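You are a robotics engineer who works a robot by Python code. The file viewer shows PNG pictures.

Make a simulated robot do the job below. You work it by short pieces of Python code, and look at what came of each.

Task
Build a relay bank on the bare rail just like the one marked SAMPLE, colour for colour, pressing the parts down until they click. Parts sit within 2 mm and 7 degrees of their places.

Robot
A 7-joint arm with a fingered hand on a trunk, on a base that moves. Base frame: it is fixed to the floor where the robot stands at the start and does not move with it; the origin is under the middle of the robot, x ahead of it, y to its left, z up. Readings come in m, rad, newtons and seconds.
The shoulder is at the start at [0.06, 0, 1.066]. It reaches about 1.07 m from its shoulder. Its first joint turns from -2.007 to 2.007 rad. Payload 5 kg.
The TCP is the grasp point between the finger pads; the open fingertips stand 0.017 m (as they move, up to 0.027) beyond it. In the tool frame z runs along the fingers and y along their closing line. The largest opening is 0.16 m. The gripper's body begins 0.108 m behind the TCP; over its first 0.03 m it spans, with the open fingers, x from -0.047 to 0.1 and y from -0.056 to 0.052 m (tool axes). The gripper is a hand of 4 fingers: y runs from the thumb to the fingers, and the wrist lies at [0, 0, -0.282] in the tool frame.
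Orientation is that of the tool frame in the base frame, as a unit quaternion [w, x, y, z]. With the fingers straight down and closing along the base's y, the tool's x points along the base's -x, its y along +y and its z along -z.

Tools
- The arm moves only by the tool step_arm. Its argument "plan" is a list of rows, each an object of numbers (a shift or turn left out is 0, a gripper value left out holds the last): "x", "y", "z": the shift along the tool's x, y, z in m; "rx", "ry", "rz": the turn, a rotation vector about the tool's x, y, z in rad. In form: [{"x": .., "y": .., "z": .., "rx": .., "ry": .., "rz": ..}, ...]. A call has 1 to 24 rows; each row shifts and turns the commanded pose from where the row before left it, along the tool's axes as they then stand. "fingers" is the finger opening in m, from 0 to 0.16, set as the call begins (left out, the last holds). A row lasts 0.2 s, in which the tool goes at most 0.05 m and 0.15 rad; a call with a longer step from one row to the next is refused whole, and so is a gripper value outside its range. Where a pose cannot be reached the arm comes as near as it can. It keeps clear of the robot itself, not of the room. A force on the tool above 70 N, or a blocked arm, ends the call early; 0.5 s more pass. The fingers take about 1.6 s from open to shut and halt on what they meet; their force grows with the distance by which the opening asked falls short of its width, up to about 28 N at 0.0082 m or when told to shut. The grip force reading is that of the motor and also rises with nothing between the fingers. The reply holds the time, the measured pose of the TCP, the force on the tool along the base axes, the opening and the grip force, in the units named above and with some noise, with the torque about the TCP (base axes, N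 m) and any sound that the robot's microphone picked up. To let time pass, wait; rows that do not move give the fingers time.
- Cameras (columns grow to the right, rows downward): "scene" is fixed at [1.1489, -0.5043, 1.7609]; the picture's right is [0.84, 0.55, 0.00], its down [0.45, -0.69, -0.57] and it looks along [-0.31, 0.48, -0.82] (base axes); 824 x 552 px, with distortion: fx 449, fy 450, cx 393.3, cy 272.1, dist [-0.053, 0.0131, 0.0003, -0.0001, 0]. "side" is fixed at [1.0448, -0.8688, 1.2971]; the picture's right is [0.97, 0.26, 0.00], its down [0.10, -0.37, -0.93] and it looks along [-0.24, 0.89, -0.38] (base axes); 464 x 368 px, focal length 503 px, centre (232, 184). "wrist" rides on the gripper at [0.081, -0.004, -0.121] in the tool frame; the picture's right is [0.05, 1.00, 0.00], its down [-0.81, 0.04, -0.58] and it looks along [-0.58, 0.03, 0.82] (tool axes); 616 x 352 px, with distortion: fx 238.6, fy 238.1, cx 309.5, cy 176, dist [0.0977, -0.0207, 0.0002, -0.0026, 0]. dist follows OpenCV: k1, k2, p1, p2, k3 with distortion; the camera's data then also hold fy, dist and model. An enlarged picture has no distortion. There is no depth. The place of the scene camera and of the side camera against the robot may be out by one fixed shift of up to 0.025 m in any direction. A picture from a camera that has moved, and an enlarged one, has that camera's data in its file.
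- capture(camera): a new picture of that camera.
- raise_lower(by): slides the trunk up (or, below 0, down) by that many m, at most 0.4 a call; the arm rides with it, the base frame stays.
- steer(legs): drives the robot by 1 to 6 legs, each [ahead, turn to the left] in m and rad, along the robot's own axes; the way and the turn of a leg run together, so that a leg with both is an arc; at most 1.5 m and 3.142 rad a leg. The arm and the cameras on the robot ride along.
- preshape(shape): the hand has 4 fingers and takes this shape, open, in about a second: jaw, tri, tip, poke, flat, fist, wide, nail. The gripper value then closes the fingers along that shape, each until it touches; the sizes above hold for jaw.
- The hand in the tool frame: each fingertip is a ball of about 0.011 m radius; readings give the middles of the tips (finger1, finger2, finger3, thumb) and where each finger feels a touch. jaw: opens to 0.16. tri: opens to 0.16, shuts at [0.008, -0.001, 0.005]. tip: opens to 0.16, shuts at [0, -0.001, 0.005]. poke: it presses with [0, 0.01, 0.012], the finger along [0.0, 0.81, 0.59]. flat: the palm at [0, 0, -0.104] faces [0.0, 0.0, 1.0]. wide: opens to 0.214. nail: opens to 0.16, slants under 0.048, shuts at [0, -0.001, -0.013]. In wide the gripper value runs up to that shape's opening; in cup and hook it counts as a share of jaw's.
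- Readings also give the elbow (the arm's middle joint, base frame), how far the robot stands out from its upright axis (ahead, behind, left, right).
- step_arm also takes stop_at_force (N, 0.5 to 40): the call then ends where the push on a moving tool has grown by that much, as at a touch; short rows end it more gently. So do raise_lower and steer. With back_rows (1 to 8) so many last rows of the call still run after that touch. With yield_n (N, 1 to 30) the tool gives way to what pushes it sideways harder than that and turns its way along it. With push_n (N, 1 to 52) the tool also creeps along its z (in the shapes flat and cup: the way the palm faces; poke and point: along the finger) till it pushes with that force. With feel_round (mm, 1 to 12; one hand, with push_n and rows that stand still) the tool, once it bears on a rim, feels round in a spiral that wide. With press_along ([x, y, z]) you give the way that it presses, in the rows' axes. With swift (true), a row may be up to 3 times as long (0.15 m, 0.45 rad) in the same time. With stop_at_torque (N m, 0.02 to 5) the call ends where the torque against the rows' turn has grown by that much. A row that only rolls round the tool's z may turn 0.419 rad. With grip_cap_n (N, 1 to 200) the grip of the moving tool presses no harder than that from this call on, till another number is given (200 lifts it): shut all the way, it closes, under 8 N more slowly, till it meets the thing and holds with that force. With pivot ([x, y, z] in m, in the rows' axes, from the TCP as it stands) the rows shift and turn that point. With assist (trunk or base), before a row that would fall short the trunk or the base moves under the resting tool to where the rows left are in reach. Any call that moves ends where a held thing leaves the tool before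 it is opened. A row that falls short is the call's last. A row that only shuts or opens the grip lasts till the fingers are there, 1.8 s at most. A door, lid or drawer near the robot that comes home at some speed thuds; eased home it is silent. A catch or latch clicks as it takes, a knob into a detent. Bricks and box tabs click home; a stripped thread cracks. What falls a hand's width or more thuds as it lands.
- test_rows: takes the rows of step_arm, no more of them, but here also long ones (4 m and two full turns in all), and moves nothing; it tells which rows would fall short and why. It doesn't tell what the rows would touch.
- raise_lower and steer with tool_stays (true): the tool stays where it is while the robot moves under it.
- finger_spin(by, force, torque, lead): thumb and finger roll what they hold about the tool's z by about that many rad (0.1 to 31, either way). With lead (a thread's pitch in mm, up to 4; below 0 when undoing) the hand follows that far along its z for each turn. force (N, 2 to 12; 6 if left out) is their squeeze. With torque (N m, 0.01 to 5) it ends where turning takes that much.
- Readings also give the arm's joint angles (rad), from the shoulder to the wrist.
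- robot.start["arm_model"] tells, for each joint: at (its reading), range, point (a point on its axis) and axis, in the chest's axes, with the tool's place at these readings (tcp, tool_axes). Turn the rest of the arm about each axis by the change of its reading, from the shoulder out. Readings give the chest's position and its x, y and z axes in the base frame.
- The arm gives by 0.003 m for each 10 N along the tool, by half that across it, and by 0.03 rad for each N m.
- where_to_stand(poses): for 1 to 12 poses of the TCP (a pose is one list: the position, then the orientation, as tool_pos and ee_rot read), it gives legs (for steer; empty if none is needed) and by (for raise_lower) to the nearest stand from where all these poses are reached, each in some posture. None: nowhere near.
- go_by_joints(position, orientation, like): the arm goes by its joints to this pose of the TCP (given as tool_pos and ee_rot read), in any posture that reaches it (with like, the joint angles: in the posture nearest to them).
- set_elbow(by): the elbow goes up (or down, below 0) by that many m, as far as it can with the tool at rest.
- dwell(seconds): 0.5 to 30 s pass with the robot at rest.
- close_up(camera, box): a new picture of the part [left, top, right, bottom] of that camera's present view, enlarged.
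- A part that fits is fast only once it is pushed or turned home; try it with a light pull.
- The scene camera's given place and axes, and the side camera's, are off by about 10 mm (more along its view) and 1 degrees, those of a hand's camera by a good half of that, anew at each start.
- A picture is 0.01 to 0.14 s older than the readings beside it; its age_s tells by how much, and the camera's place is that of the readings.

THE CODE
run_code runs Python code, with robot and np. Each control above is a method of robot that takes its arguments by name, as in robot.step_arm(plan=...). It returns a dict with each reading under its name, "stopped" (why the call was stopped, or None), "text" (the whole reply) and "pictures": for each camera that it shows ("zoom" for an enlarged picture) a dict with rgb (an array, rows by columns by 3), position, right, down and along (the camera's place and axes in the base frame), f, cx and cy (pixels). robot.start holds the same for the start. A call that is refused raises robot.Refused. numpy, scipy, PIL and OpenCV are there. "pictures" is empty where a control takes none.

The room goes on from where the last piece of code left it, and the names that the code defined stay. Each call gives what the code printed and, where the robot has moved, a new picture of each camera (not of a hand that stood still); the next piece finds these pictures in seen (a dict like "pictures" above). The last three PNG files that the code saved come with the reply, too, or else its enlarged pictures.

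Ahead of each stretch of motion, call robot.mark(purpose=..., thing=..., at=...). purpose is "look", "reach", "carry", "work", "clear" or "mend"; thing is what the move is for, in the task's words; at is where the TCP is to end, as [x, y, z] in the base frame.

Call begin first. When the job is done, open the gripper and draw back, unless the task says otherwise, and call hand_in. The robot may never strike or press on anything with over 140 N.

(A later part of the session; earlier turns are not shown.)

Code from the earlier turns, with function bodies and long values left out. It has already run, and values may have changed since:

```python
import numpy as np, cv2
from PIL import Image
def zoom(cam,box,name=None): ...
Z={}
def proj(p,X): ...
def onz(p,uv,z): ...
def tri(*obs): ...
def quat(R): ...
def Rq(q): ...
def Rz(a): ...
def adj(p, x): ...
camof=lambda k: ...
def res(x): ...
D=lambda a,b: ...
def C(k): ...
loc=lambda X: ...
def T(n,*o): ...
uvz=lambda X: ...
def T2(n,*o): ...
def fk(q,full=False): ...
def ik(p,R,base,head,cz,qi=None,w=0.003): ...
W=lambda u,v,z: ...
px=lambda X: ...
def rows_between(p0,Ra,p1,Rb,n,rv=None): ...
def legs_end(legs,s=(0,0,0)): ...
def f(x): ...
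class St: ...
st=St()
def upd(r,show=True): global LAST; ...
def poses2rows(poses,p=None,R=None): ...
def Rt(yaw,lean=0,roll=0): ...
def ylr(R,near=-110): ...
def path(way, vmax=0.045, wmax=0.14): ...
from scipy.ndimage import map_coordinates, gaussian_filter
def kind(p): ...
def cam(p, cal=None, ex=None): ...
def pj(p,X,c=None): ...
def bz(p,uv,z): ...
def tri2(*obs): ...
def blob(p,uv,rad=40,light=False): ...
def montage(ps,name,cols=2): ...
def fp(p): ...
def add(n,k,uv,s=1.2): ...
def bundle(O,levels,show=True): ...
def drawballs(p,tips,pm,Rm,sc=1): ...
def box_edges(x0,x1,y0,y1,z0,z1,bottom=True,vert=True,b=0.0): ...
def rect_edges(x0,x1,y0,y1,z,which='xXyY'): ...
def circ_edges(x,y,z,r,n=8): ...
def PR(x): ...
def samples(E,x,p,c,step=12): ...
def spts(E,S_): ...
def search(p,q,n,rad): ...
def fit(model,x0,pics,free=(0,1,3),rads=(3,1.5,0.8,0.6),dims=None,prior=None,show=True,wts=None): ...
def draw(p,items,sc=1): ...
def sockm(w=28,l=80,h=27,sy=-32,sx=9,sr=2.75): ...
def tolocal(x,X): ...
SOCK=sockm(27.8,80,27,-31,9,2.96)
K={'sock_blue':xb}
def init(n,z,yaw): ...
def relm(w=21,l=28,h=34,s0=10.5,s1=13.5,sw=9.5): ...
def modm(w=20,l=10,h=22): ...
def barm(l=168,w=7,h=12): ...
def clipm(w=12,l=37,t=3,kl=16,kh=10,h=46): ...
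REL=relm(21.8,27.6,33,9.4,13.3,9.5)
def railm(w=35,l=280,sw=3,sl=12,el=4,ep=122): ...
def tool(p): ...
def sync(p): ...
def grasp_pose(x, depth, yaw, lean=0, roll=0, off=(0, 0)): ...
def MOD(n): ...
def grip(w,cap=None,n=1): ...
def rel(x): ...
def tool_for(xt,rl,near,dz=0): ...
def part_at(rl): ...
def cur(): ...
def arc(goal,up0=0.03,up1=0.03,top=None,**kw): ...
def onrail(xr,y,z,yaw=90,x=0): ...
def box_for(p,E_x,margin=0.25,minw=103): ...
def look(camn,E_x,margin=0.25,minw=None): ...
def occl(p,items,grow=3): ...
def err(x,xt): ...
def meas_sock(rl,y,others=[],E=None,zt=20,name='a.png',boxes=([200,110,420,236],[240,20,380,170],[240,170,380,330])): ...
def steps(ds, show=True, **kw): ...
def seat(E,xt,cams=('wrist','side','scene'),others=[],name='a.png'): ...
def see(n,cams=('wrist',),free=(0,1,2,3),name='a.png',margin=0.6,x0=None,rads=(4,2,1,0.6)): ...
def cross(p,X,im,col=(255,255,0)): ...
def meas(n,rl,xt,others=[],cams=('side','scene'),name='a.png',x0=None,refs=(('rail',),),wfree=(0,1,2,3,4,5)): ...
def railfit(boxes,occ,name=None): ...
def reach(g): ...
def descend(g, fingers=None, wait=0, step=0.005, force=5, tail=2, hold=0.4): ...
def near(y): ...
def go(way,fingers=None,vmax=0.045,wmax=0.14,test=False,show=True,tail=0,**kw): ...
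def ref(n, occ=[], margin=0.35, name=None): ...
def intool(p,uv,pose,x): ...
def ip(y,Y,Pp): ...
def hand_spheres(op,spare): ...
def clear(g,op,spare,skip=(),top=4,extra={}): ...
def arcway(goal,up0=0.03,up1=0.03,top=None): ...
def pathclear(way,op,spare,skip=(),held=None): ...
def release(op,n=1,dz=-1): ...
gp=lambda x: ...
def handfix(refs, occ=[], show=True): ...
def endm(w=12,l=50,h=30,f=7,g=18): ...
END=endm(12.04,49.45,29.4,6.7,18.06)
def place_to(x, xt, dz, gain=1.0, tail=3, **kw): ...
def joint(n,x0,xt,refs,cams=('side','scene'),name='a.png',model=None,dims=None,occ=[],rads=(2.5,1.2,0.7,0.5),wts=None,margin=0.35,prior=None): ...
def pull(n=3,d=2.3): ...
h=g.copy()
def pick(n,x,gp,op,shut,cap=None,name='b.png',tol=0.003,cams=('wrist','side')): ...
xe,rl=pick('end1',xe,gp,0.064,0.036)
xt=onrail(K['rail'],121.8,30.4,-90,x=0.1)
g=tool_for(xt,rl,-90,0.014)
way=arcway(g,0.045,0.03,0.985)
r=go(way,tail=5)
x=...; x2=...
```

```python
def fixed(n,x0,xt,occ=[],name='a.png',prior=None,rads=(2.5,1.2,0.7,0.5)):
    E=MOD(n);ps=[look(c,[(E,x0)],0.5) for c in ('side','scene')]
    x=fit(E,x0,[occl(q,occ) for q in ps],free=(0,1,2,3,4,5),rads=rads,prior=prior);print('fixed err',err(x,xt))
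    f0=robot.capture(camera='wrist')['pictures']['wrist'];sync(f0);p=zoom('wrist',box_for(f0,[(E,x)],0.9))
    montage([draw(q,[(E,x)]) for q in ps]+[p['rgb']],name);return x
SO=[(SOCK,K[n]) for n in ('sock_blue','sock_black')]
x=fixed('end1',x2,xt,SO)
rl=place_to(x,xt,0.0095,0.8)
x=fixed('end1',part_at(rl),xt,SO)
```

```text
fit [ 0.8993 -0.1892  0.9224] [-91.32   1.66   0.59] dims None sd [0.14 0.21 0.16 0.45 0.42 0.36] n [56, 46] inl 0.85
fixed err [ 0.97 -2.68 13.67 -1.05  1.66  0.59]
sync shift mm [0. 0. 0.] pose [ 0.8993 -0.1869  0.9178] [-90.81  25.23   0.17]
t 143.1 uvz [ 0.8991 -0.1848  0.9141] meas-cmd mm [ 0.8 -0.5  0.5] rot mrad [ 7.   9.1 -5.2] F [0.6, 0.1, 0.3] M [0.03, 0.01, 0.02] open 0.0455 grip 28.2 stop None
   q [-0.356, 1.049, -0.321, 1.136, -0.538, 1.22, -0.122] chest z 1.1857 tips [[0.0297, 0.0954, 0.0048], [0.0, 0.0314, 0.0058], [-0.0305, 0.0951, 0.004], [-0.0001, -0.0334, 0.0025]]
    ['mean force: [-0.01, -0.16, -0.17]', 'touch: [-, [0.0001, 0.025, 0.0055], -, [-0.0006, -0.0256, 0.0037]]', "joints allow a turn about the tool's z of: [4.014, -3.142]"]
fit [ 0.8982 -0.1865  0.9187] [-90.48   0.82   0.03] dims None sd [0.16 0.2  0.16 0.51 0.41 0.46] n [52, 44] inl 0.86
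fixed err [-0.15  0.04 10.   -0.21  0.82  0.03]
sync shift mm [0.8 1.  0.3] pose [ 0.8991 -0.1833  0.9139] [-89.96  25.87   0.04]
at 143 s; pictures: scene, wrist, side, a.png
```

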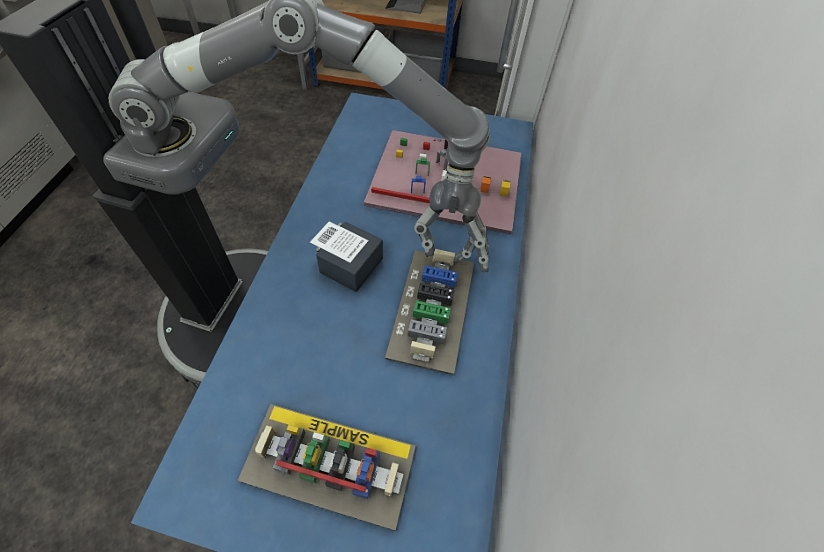

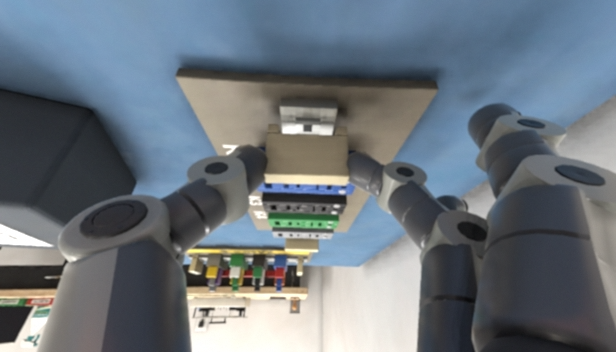

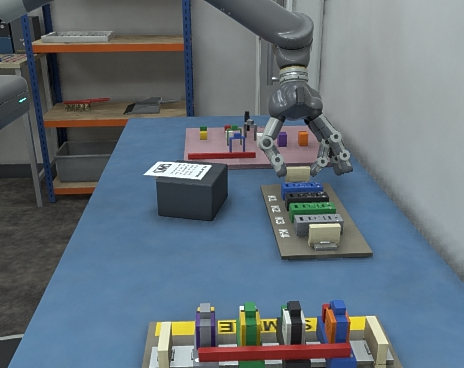

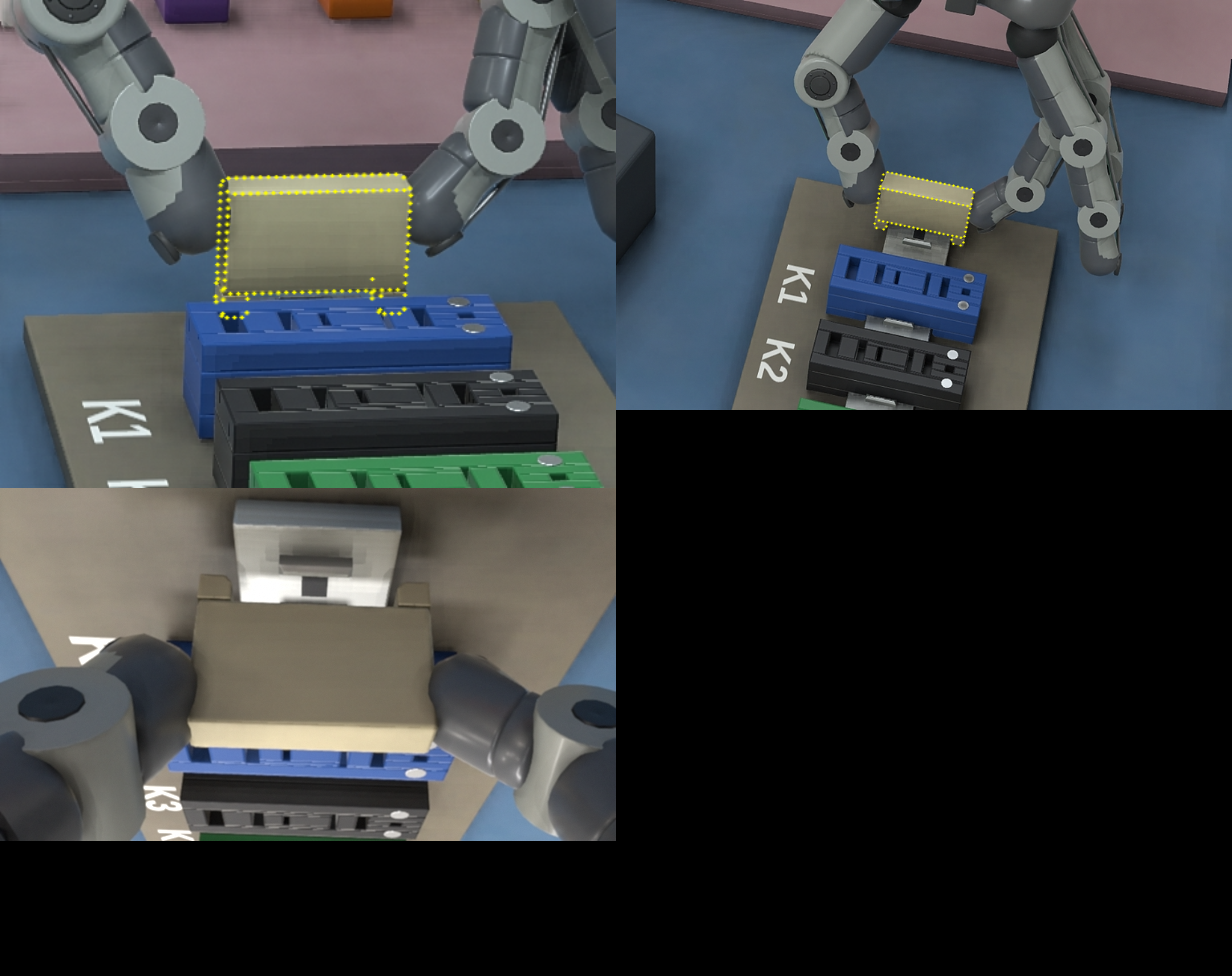

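```python
robot.mark(purpose='work',thing='second end stop',at=list(W(*tool_for(xt,rel(x),-90)[:3])))
r=steps([(0.1,-0.2,-2),(0,0,-2)]+[(-0.15,-0.08,-2.5)]*12,stop_at_force=28)
if 'snap' in r['text']: r=pull()
x=fixed('end1',xt,xt,SO)
```

```text
t 146.1 uvz [ 0.8987 -0.1832  0.9028] meas-cmd mm [ 1.3  1.3 22.9] rot mrad [ -3.5 -12.4   0.1] F [-0.4, 1.0, 5.2] M [-0.06, 0.03, -0.02] open 0.0462 grip 27.7 stop stopped in row 12: the force on the tool changed by as much as was asked; the commanded pose now lies on the row's line, as far along as the tool got
   q [-0.361, 1.059, -0.323, 1.148, -0.534, 1.185, -0.094] chest z 1.1854 tips [[0.0297, 0.0954, 0.0048], [0.0006, 0.0319, 0.0052], [-0.0305, 0.0951, 0.004], [-0.0001, -0.0334, 0.0025]]
    ['touch: [-, [0.0007, 0.0249, 0.0048], -, [-0.0001, -0.0252, 0.0027]]', "joints allow a turn about the tool's z of: [4.014, -3.142]", 'heard: snap', "stopped in row 12: the force on the tool changed by as much as was asked; the commanded pose now lies on the row's line, as far along as the tool got"]
t 147.1 uvz [ 0.8995 -0.1847  0.9023] meas-cmd mm [ 0.8 -1.5 -7.4] rot mrad [ -2.1 -10.5   0.9] F [-0.4, 0.3, -9.6] M [0.04, -0.03, 0.01] open 0.0461 grip 28.0 stop None
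   q [-0.361, 1.054, -0.323, 1.154, -0.532, 1.185, -0.096] chest z 1.1858 tips [[0.0297, 0.0954, 0.0048], [-0.0006, 0.0324, 0.0059], [-0.0305, 0.0951, 0.004], [-0.0001, -0.0334, 0.0025]]
    ['mean force: [-0.08, 0.51, -8.98]', 'touch: [-, [0.0004, 0.0251, 0.0048], -, [0.0003, -0.0251, 0.0029]]', "joints allow a turn about the tool's z of: [4.014, -3.142]"]
fit [ 0.8981 -0.1869  0.9088] [-90.45   0.95  -0.16] dims None sd [0.16 0.19 0.13 0.52 0.43 0.41] n [34, 44] inl 0.92
fixed err [-0.24 -0.42  0.1  -0.18  0.95 -0.16]
sync shift mm [ 0.6 -0.2 -5.5] pose [ 0.8993 -0.1834  0.9042] [-90.2   26.14  -0.62]
at 147 s; pictures: scene, wrist, side, a.png
```

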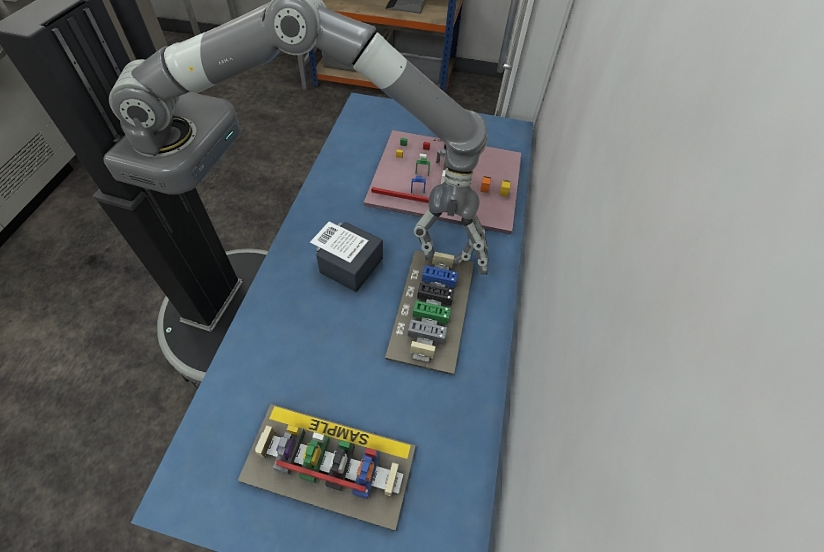

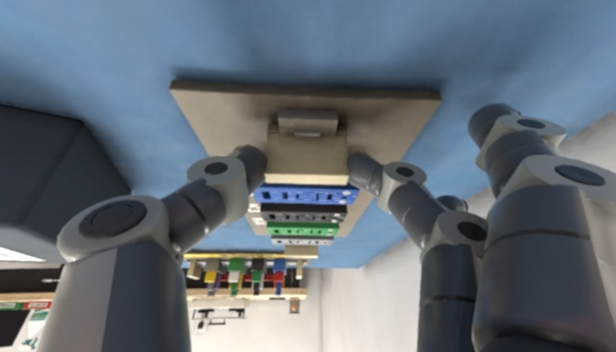

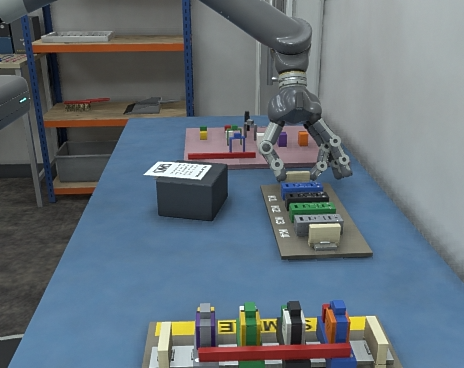

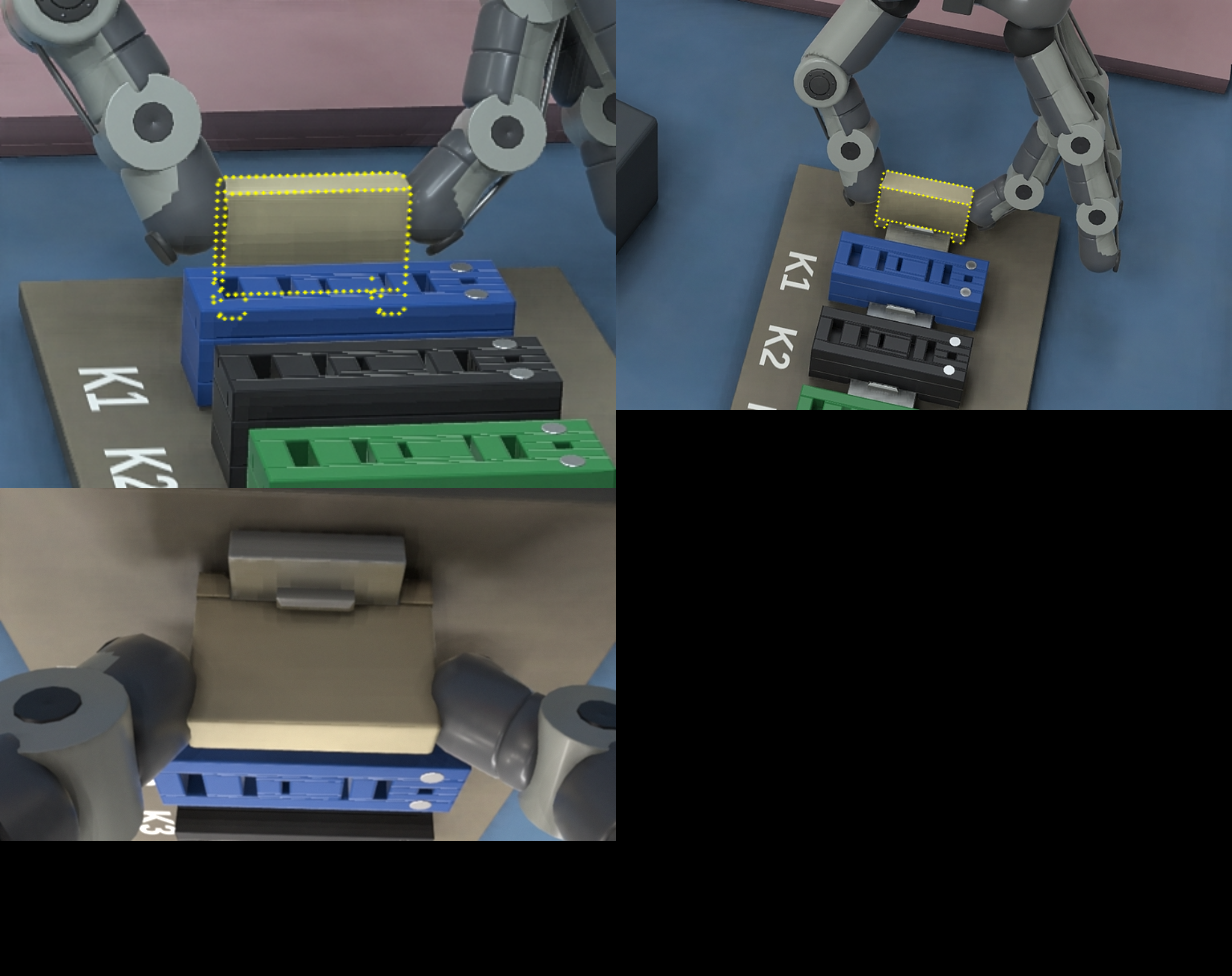

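```python
K['end1']=x
robot.mark(purpose='clear',thing='second end stop',at=list(st.p+[0,0,0.045]))
release(0.066,dz=-3)
def onsock(n,y,z,yaw=0): 
    k=K[n];return np.r_[np.array(k[:3])+PR(k)@np.array([0,y,z])/1000,k[3]+yaw,0,0]
gp=lambda x:np.array(grasp_pose(x,0.007,x[3]-180,-11,-2))
g=gp(K['rel_orange']);print(g,reach(g),clear(g,.044,125,['rel_orange']),clear(g,.026,90,['rel_orange']))
h=g.copy();h[2]+=0.04
way=arcway(h,0.045,0.0,0.985);print(pathclear(way,0.066,125),go(way,test=True))
robot.mark(purpose='reach',thing='orange relay',at=list(W(*g[:3])))
r=go(way,tail=4)
xo=see('rel_orange',('wrist','side','scene'))
```

```text
sync shift mm [-0.8 -0.2  2.4] pose [ 0.8985 -0.1836  0.9036] [-89.88  26.35  -0.04]
[   0.9649    0.0972    0.905  -180.6861  -11.       -2.    ] 0.7481 [(10.1, 'foam', 'tn'), (20.9, 'table', 'tn'), (35.7, 'rel_yellow', 't'), (36.4, 'rel_purple', 't')] [(10.1, 'foam', 'tn'), (20.9, 'table', 'tn'), (32.9, 'rel_yellow', 't'), (33.1, 'rel_purple', 't')]
[(8.4, 'end1', 't'), (20.1, 'rail', 'tn'), (22.9, 'sock_blue', 't'), (26.4, 'wall', 'f1n'), (30.9, 'rel_orange', 'tn')] every row is in reach
fingertips at the last pose, as now bent (base frame): [[0.943, 0.308, 0.96], [0.896, 0.365, 0.942], [0.886, 0.292, 0.947], [0.869, 0.448, 0.942]]
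t 152.1 uvz [0.9666 0.0962 0.9469] meas-cmd mm [ 1.7 -1.   1.9] rot mrad [ 0.7 -3.2 -3.5] F [0.5, 0.2, -0.4] M [0.0, 0.0, 0.02] open 0.0658 grip 0.0 stop None
   q [-0.572, 1.145, -0.428, 0.812, -0.017, 1.253, 1.445] chest z 1.185 tips [[0.0305, 0.1252, -0.0153], [-0.0004, 0.0428, 0.0063], [-0.0298, 0.1243, -0.0157], [0.0001, -0.0446, 0.0038]]
    ['mean force: [0.12, 0.32, -0.26]', "joints allow a turn about the tool's z of: [1.745, -4.712]"]
sync shift mm [-0.6 -1.1  1.4] pose [0.9643 0.0961 0.9464] [-180.85  -11.26   -1.91]
fit [0.9658 0.0974 0.8992] [0.65 0.   0.  ] dims None sd [0.12 0.05 0.56 0.22] n [77] inl 0.86
rel_orange moved [-0.09 -0.85 -7.9   1.34  0.    0.  ]
at 152 s; pictures: scene, wrist, side, a.png
```

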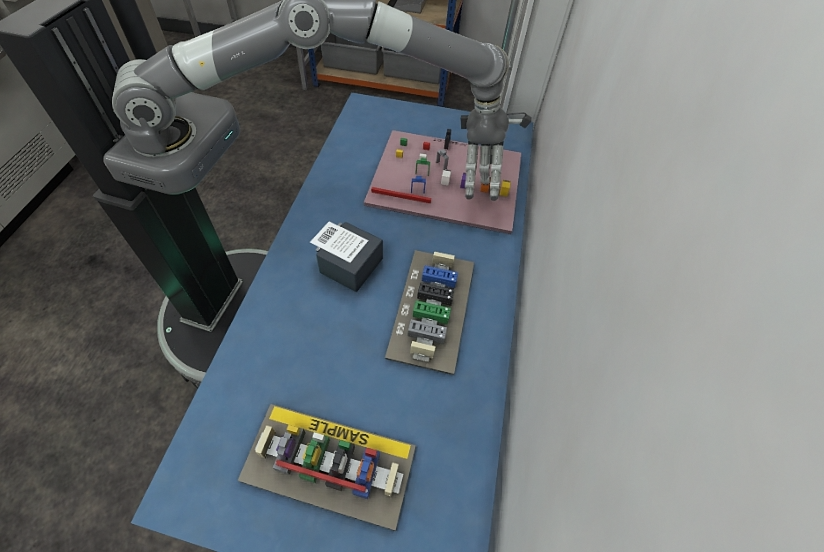

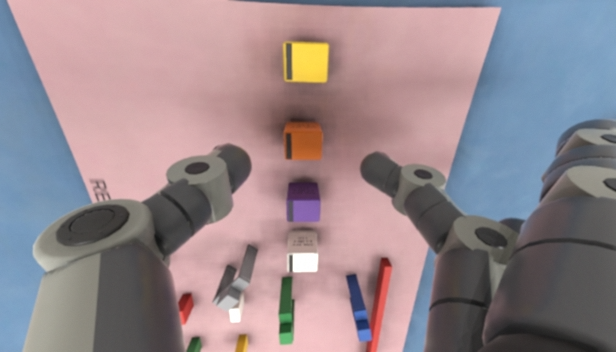

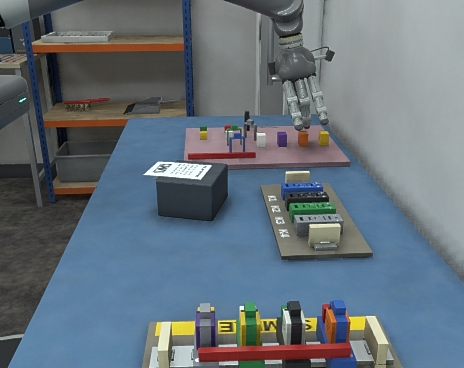

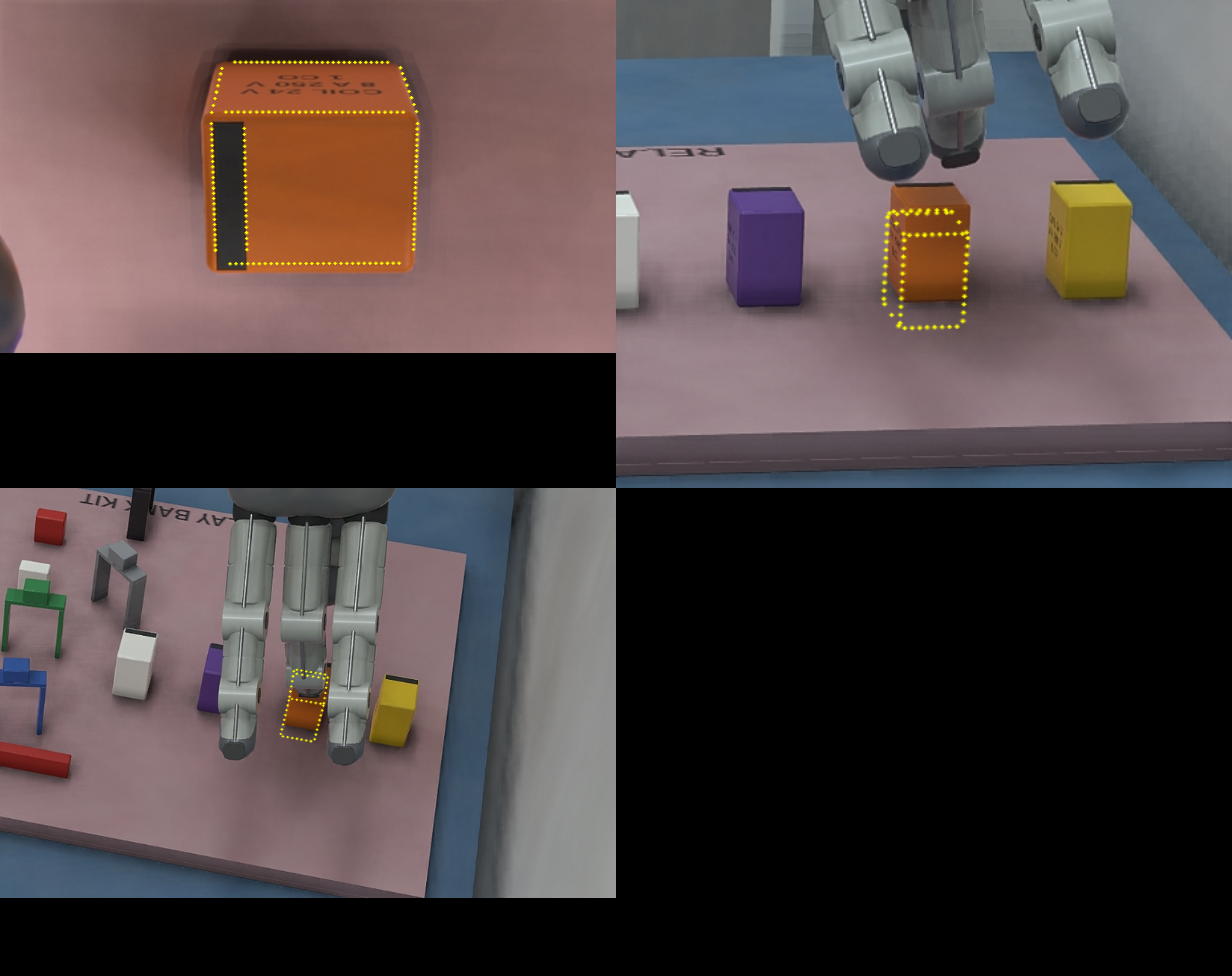

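```python
def relm(w=21.8,l=27.6,h=33,s0=9.2,s1=13.0,sw=10): return box_edges(-w/2,w/2,-l/2,l/2,-h,0,b=1.0)+rect_edges(-sw,sw,s0,s1,0.15)
f0=robot.capture(camera='wrist')['pictures']['wrist']
for n,ks in dict(rel_yellow=('k2','side_kit2'),rel_orange=('k2','side_kit2'),rel_purple=('k2','side_kit2'),rel_white=('k2','side_kit')).items():
    K[n][3]=-0.3
    p=zoom('wrist',box_for(f0,[(REL,K[n])],0.6));Z['w10'+n]=p
    x,d=fit(relm,K[n],[p],free=(0,1,3),dims=(21.8,27.6,33,9.2,13,10),rads=(2,1,0.5));print(err(x,K[n]))
montage([draw(Z['w10'+n],[(relm(*d),fit(relm(*d),K[n],[Z['w10'+n]],free=(0,1,3),rads=(2,1,0.5),show=False))]) for n in ('rel_yellow','rel_orange','rel_purple','rel_white')],'a.png')
```

```text
fit [1.0213 0.0967 0.9073] [-0.27  0.    0.  ] dims [21.98 27.91 33.    8.54 12.46  9.96] sd [0.01 0.02 0.09 0.03 0.04 3.   0.03 0.03 0.05] n [107] inl 0.99
[ 0.72 -1.06  0.    0.03  0.    0.  ]
fit [0.9675 0.0975 0.9071] [0.54 0.   0.  ] dims [22.04 26.23 31.84  9.12 13.05  9.58] sd [0.04 0.02 0.12 0.07 0.04 0.37 0.04 0.04 0.08] n [103] inl 0.98
[ 1.62 -0.78  0.    0.84  0.    0.  ]
fit [0.9114 0.0973 0.9074] [-0.29  0.    0.  ] dims [20.88 27.64 35.    8.43 13.79 10.15] sd [0.05 0.03 0.14 0.1  0.05 0.21 0.04 0.06 0.1 ] n [99] inl 0.94
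[ 0.63 -1.12  0.    0.01  0.    0.  ]
fit [0.8573 0.0974 0.9073] [-0.18  0.    0.  ] dims [22.36 27.79 32.78  8.56 12.39  9.49] sd [0.06 0.03 0.16 0.12 0.05 0.17 0.05 0.05 0.17] n [86] inl 0.97
[ 1.41 -0.74  0.    0.12  0.    0.  ]
at 152 s; pictures: a.png
```

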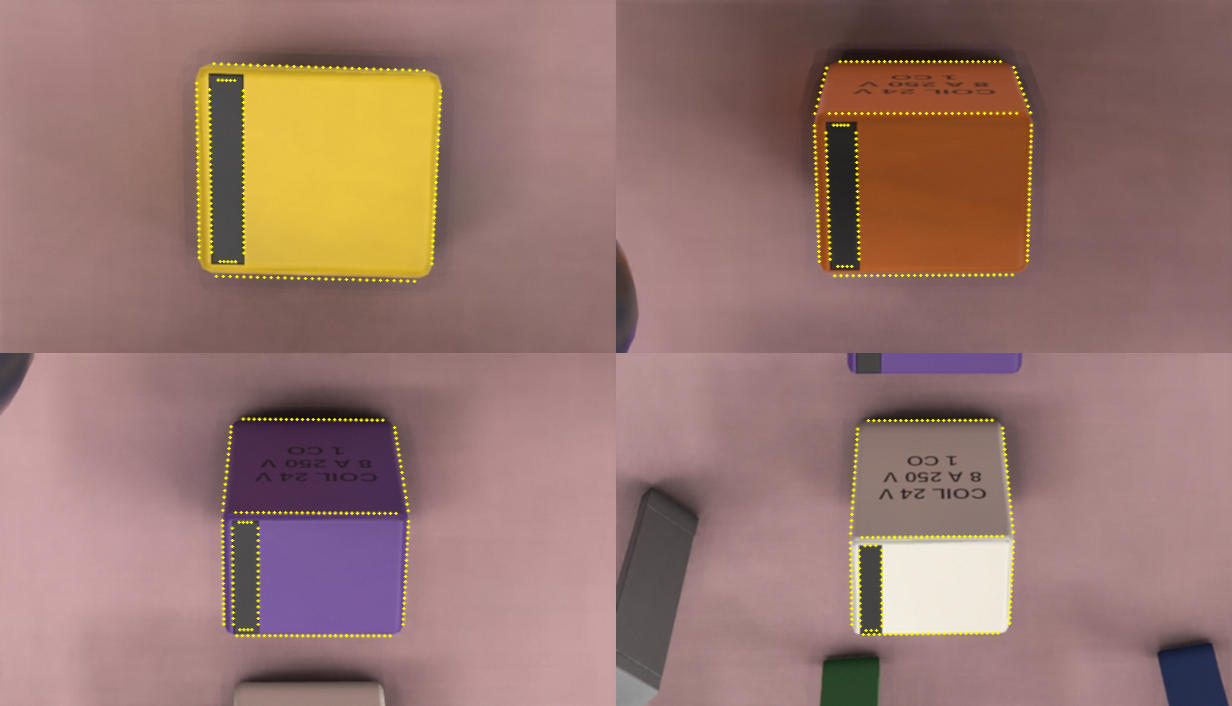

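```python
def relm(w=22,l=28,h=33.3,s0=8.5,s1=12.5,sw=10): return box_edges(-w/2,w/2,-l/2,l/2,-h,0,b=1.4)+rect_edges(-sw,sw,s0,s1,0.35)
REL=relm()
def score(E,x,p,offs):
    c=cam(p);S_=samples(E,np.array(x,float),p,c,10)
    if not S_: return np.zeros(len(offs))
    if 'sm' not in p: p['sm']=gaussian_filter(np.sqrt(p['rgb'].astype(np.float32)+4)*16,(0.8,0.8,0))
    if 'sm2' not in p: p['sm2']=gaussian_filter(p['sm'],(1,1,0))
    X,T=spts(E,S_);R=PR(x);Xw=X@R.T+np.array(x[:3]);q=pj(p,Xw,c);t=pj(p,Xw+1e-4*T@R.T,c)-q;t/=np.linalg.norm(t,axis=1)[:,None];n=np.c_[-t[:,1],t[:,0]];w=np.array([s[3] for s in S_])
    Q=pj(p,(Xw[None]+offs[:,None,:]).reshape(-1,3),c).reshape(len(offs),-1,2);H,Wd=p['rgb'].shape[:2]
    f=lambda z:cv2.remap(p['sm2'],z[...,0].astype(np.float32),z[...,1].astype(np.float32),cv2.INTER_LINEAR,borderMode=cv2.BORDER_REPLICATE)
    g=np.linalg.norm(f(Q+1.2*n)-f(Q-1.2*n),axis=2);g=np.minimum(g,20)
    if p.get('mask') is not None: g=g*~p['mask'][np.clip(Q[...,1].astype(int),0,H-1),np.clip(Q[...,0].astype(int),0,Wd-1)]
    return (g*w).sum(1)/w.sum()
def coarse(E,x,ps,r=(4,4,0),step=0.33):
    ax=[np.arange(-a,a+1e-6,step if i<2 else 0.5) if a else np.zeros(1) for i,a in enumerate(r)];offs=np.stack(np.meshgrid(*ax),-1).reshape(-1,3)/1000
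    s=sum(np.concatenate([score(E,x,p,offs[i:i+8000]) for i in range(0,len(offs),8000)]) for p in ps);x=np.array(x,float).copy();x[:3]+=offs[s.argmax()];return x
def see(n,cams=('wrist',),free=(0,1,2,3),name='a.png',margin=0.6,x0=None,rads=(1.2,0.7,0.5),r=(4.5,4.5,0),zs=0.0003):
    E=MOD(n);x0=np.array(K[n] if x0 is None else x0,float);ps=[look(c,[(E,x0)],margin) for c in cams];sync(ps[0])
    pr={2:(K[n][2],zs)};x0[2]=K[n][2] if 4 not in free else x0[2]
    if 4 in free: pr={2:(x0[2],zs),4:(0,1),5:(0,1)}
    x=fit(E,coarse(E,x0,ps[:1],r),ps[:1],free=free,rads=rads,prior=pr);print(n,'moved',err(x,x0))
    montage([draw(q,[(E,x)]) for q in ps],name);return x
xo=see('rel_orange')
xo,rl=pick('rel_orange',xo,gp,0.044,0.015)
```

```text
sync shift mm [0. 0. 0.] pose [0.9643 0.0961 0.9464] [-180.85  -11.26   -1.91]
fit [0.967  0.0981 0.906 ] [0.56 0.   0.  ] dims None sd [0.06 0.02 0.26 0.15] n [112] inl 0.72
rel_orange moved [ 1.14 -0.14 -1.09  0.86  0.    0.  ]
t 154.5 uvz [0.9682 0.0968 0.905 ] meas-cmd mm [ 2.2 -0.3  1.1] rot mrad [ 1.8  1.  -2.6] F [-0.5, 0.1, -0.3] M [-0.01, -0.01, 0.03] open 0.0435 grip 0.1 stop None
   q [-0.562, 1.206, -0.408, 0.794, 0.003, 1.194, 1.447] chest z 1.185 tips [[0.0301, 0.1212, -0.0125], [-0.0006, 0.0319, 0.0059], [-0.0302, 0.1251, -0.0151], [0.0009, -0.0337, 0.0039]]
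    ['mean force: [0.12, -0.46, -0.26]', "joints allow a turn about the tool's z of: [1.745, -4.712]"]
sync shift mm [1.1 0.  0.9] pose [0.9671 0.0971 0.9048] [-179.53  -11.17   -1.95]
fit [0.9671 0.0983 0.907 ] [0.61 0.   0.  ] dims None sd [0.07 0.02 0.16 0.16] n [107] inl 0.82
rel_orange moved [ 0.1   0.19 -0.06  0.05  0.    0.  ]
to go [-0.001   0.0002  0.0001  0.1419  0.173  -0.0461]
t 156.2 uvz [0.9666 0.0987 0.9043] meas-cmd mm [ 0.5  1.4 -0.7] rot mrad [ 0.   3.6 -1.2] F [0.0, 0.6, 0.9] M [-0.04, 0.01, -0.04] open 0.0255 grip 28.2 stop None
   q [-0.564, 1.203, -0.408, 0.801, 0.005, 1.192, 1.449] chest z 1.185 tips [[0.0294, 0.099, 0.0029], [-0.0004, 0.021, 0.0052], [-0.0299, 0.1005, 0.0022], [-0.0003, -0.0233, 0.0034]]
    ['mean force: [0.14, -0.07, -0.07]', 'touch: [-, [-0.0005, 0.0135, 0.0053], -, [0.0004, -0.0142, 0.0021]]', "joints allow a turn about the tool's z of: [1.745, -4.712]"]
sync shift mm [-0.5  1.  -1. ] pose [0.9656 0.0983 0.904 ] [-179.55  -11.09   -1.96]
fit [0.9664 0.0985 0.9069] [0.54 0.06 0.01] dims None sd [0.11 0.03 0.19 0.18 0.18 0.15] n [107] inl 0.87
rel_orange moved [-0.72  0.23 -0.16 -0.07  0.06  0.01]
(array([ 0.0014, -0.0001, -0.0027]), array([[ 0.9813, -0.0014,  0.1925],
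       [-0.0082, -0.9994,  0.0346],
       [ 0.1923, -0.0355, -0.9807]]))
at 156 s; pictures: scene, wrist, side, a.png, b.png
```

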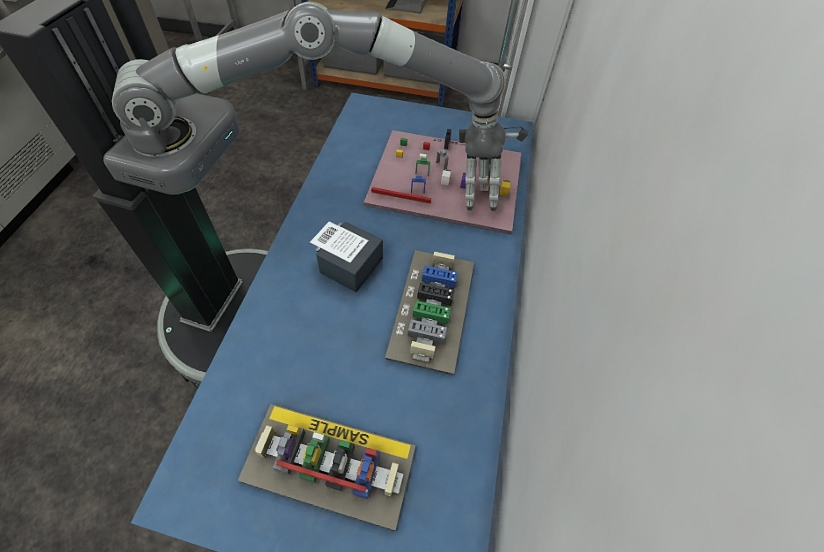

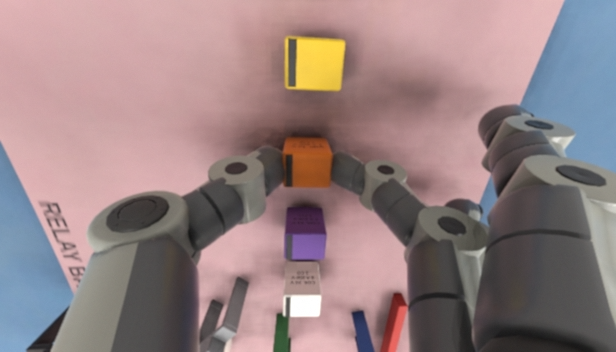

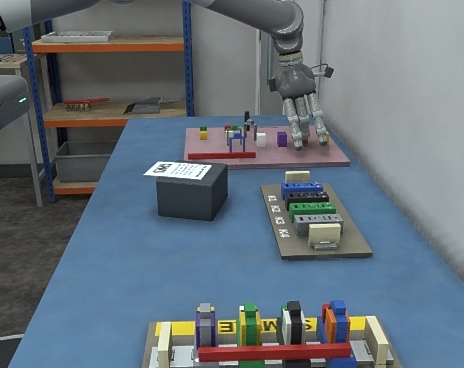

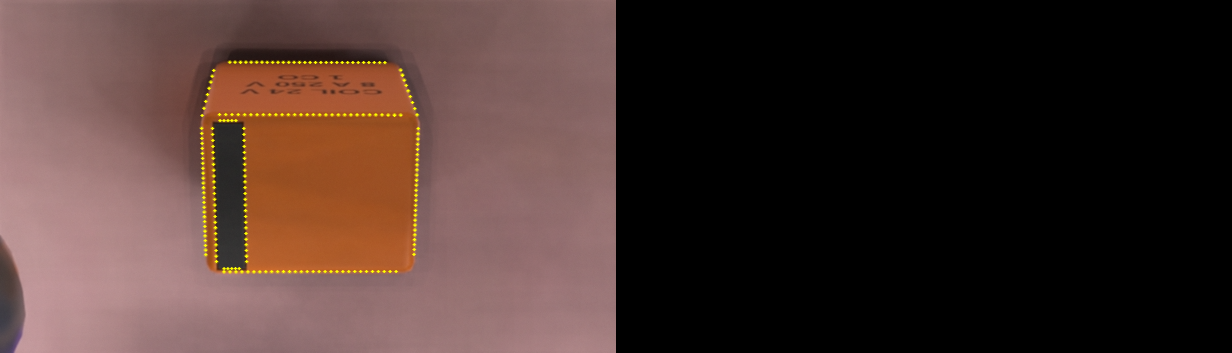

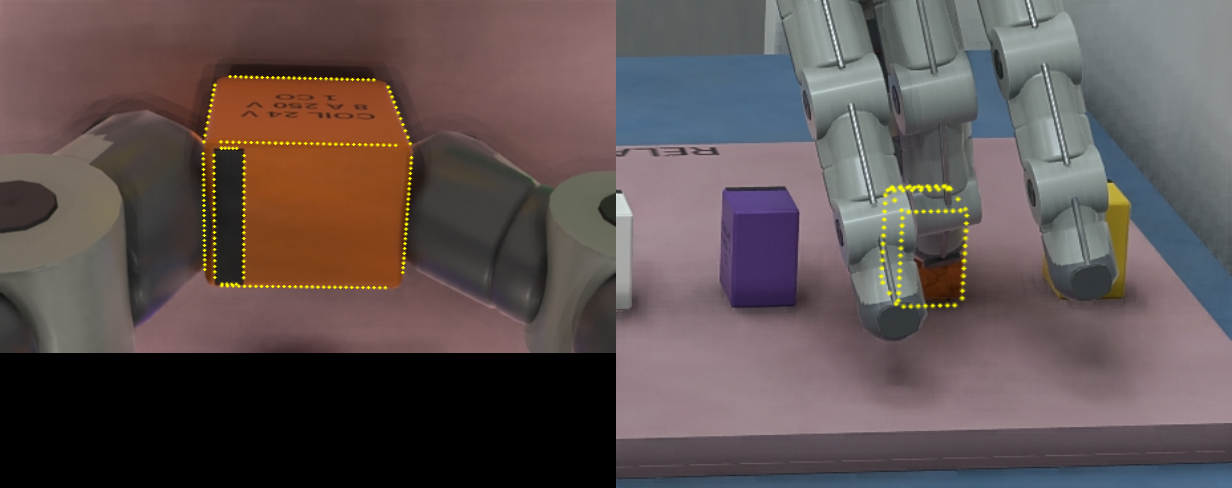

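```python
xt=onsock('sock_blue',-2.1,33.6)
robot.mark(purpose='carry',thing='orange relay',at=list(W(*tool_for(xt,rl,-90)[:3])))
r=steps([(0,0,4)]*3+[(0,0,5)],stop_at_force=15)
assert not r['stopped']
g=tool_for(xt,rl,-90,0.016);print(g,reach(g))
way=arcway(g,0.03,0.02,0.985);print(pathclear(way,0.026,92,['rel_orange']))
r=go(way,tail=5)
x0=part_at(rl)
ps=[look(c,[(REL,x0-[0,0,0.01,0,0,0])],0.8) for c in ('wrist','side','scene')]
Image.fromarray(cv2.resize(ps[0]['rgb'],None,fx=2,fy=2,interpolation=cv2.INTER_CUBIC)).save('a.png');Image.fromarray(cv2.resize(ps[1]['rgb'],None,fx=2,fy=2,interpolation=cv2.INTER_CUBIC)).save('b.png');Image.fromarray(ps[2]['rgb']).save('c.png')
```

```text
t 157.5 uvz [0.9666 0.0969 0.9218] meas-cmd mm [ 1.  -1.4  0.8] rot mrad [0.8 0.3 1.2] F [-0.8, 0.0, -0.3] M [0.02, 0.02, 0.01] open 0.0255 grip 28.1 stop None
   q [-0.567, 1.176, -0.414, 0.812, -0.003, 1.211, 1.438] chest z 1.1849 tips [[0.0301, 0.0942, 0.0049], [-0.0004, 0.021, 0.0052], [-0.0299, 0.0968, 0.0042], [-0.0003, -0.0233, 0.0034]]
    ['touch: [-, [0.0, 0.014, 0.0058], -, [-0.0001, -0.0134, 0.0034]]', "joints allow a turn about the tool's z of: [1.745, -4.712]"]
[  0.9008  -0.2341   0.9453 -90.3507 -11.097   -2.019 ] 0.7054
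[(25.6, 'sock_blue', 'tn'), (32.0, 'foam', 'tn'), (35.3, 'rel_yellow', 't'), (36.0, 'end1', 'tn'), (36.2, 'rel_purple', 't')]
t 161.4 uvz [ 0.9018 -0.2349  0.9441] meas-cmd mm [ 1.  -0.8 -1.2] rot mrad [0.5 6.1 2.5] F [-0.7, 0.6, 0.2] M [-0.01, -0.02, -0.02] open 0.0255 grip 28.5 stop None
   q [0.178, 0.97, 0.068, 1.093, -0.202, 1.292, -0.648] chest z 1.185 tips [[0.0301, 0.0942, 0.0049], [-0.0004, 0.021, 0.0052], [-0.0299, 0.0968, 0.0042], [-0.0003, -0.0233, 0.0034]]
    ['mean force: [-0.18, -0.07, -0.41]', 'touch: [-, [0.0008, 0.0145, 0.0054], -, [-0.0004, -0.0141, 0.0032]]', "joints allow a turn about the tool's z of: [4.712, -2.618]"]
at 161 s; pictures: scene, wrist, side, a.png, b.png, c.png
```

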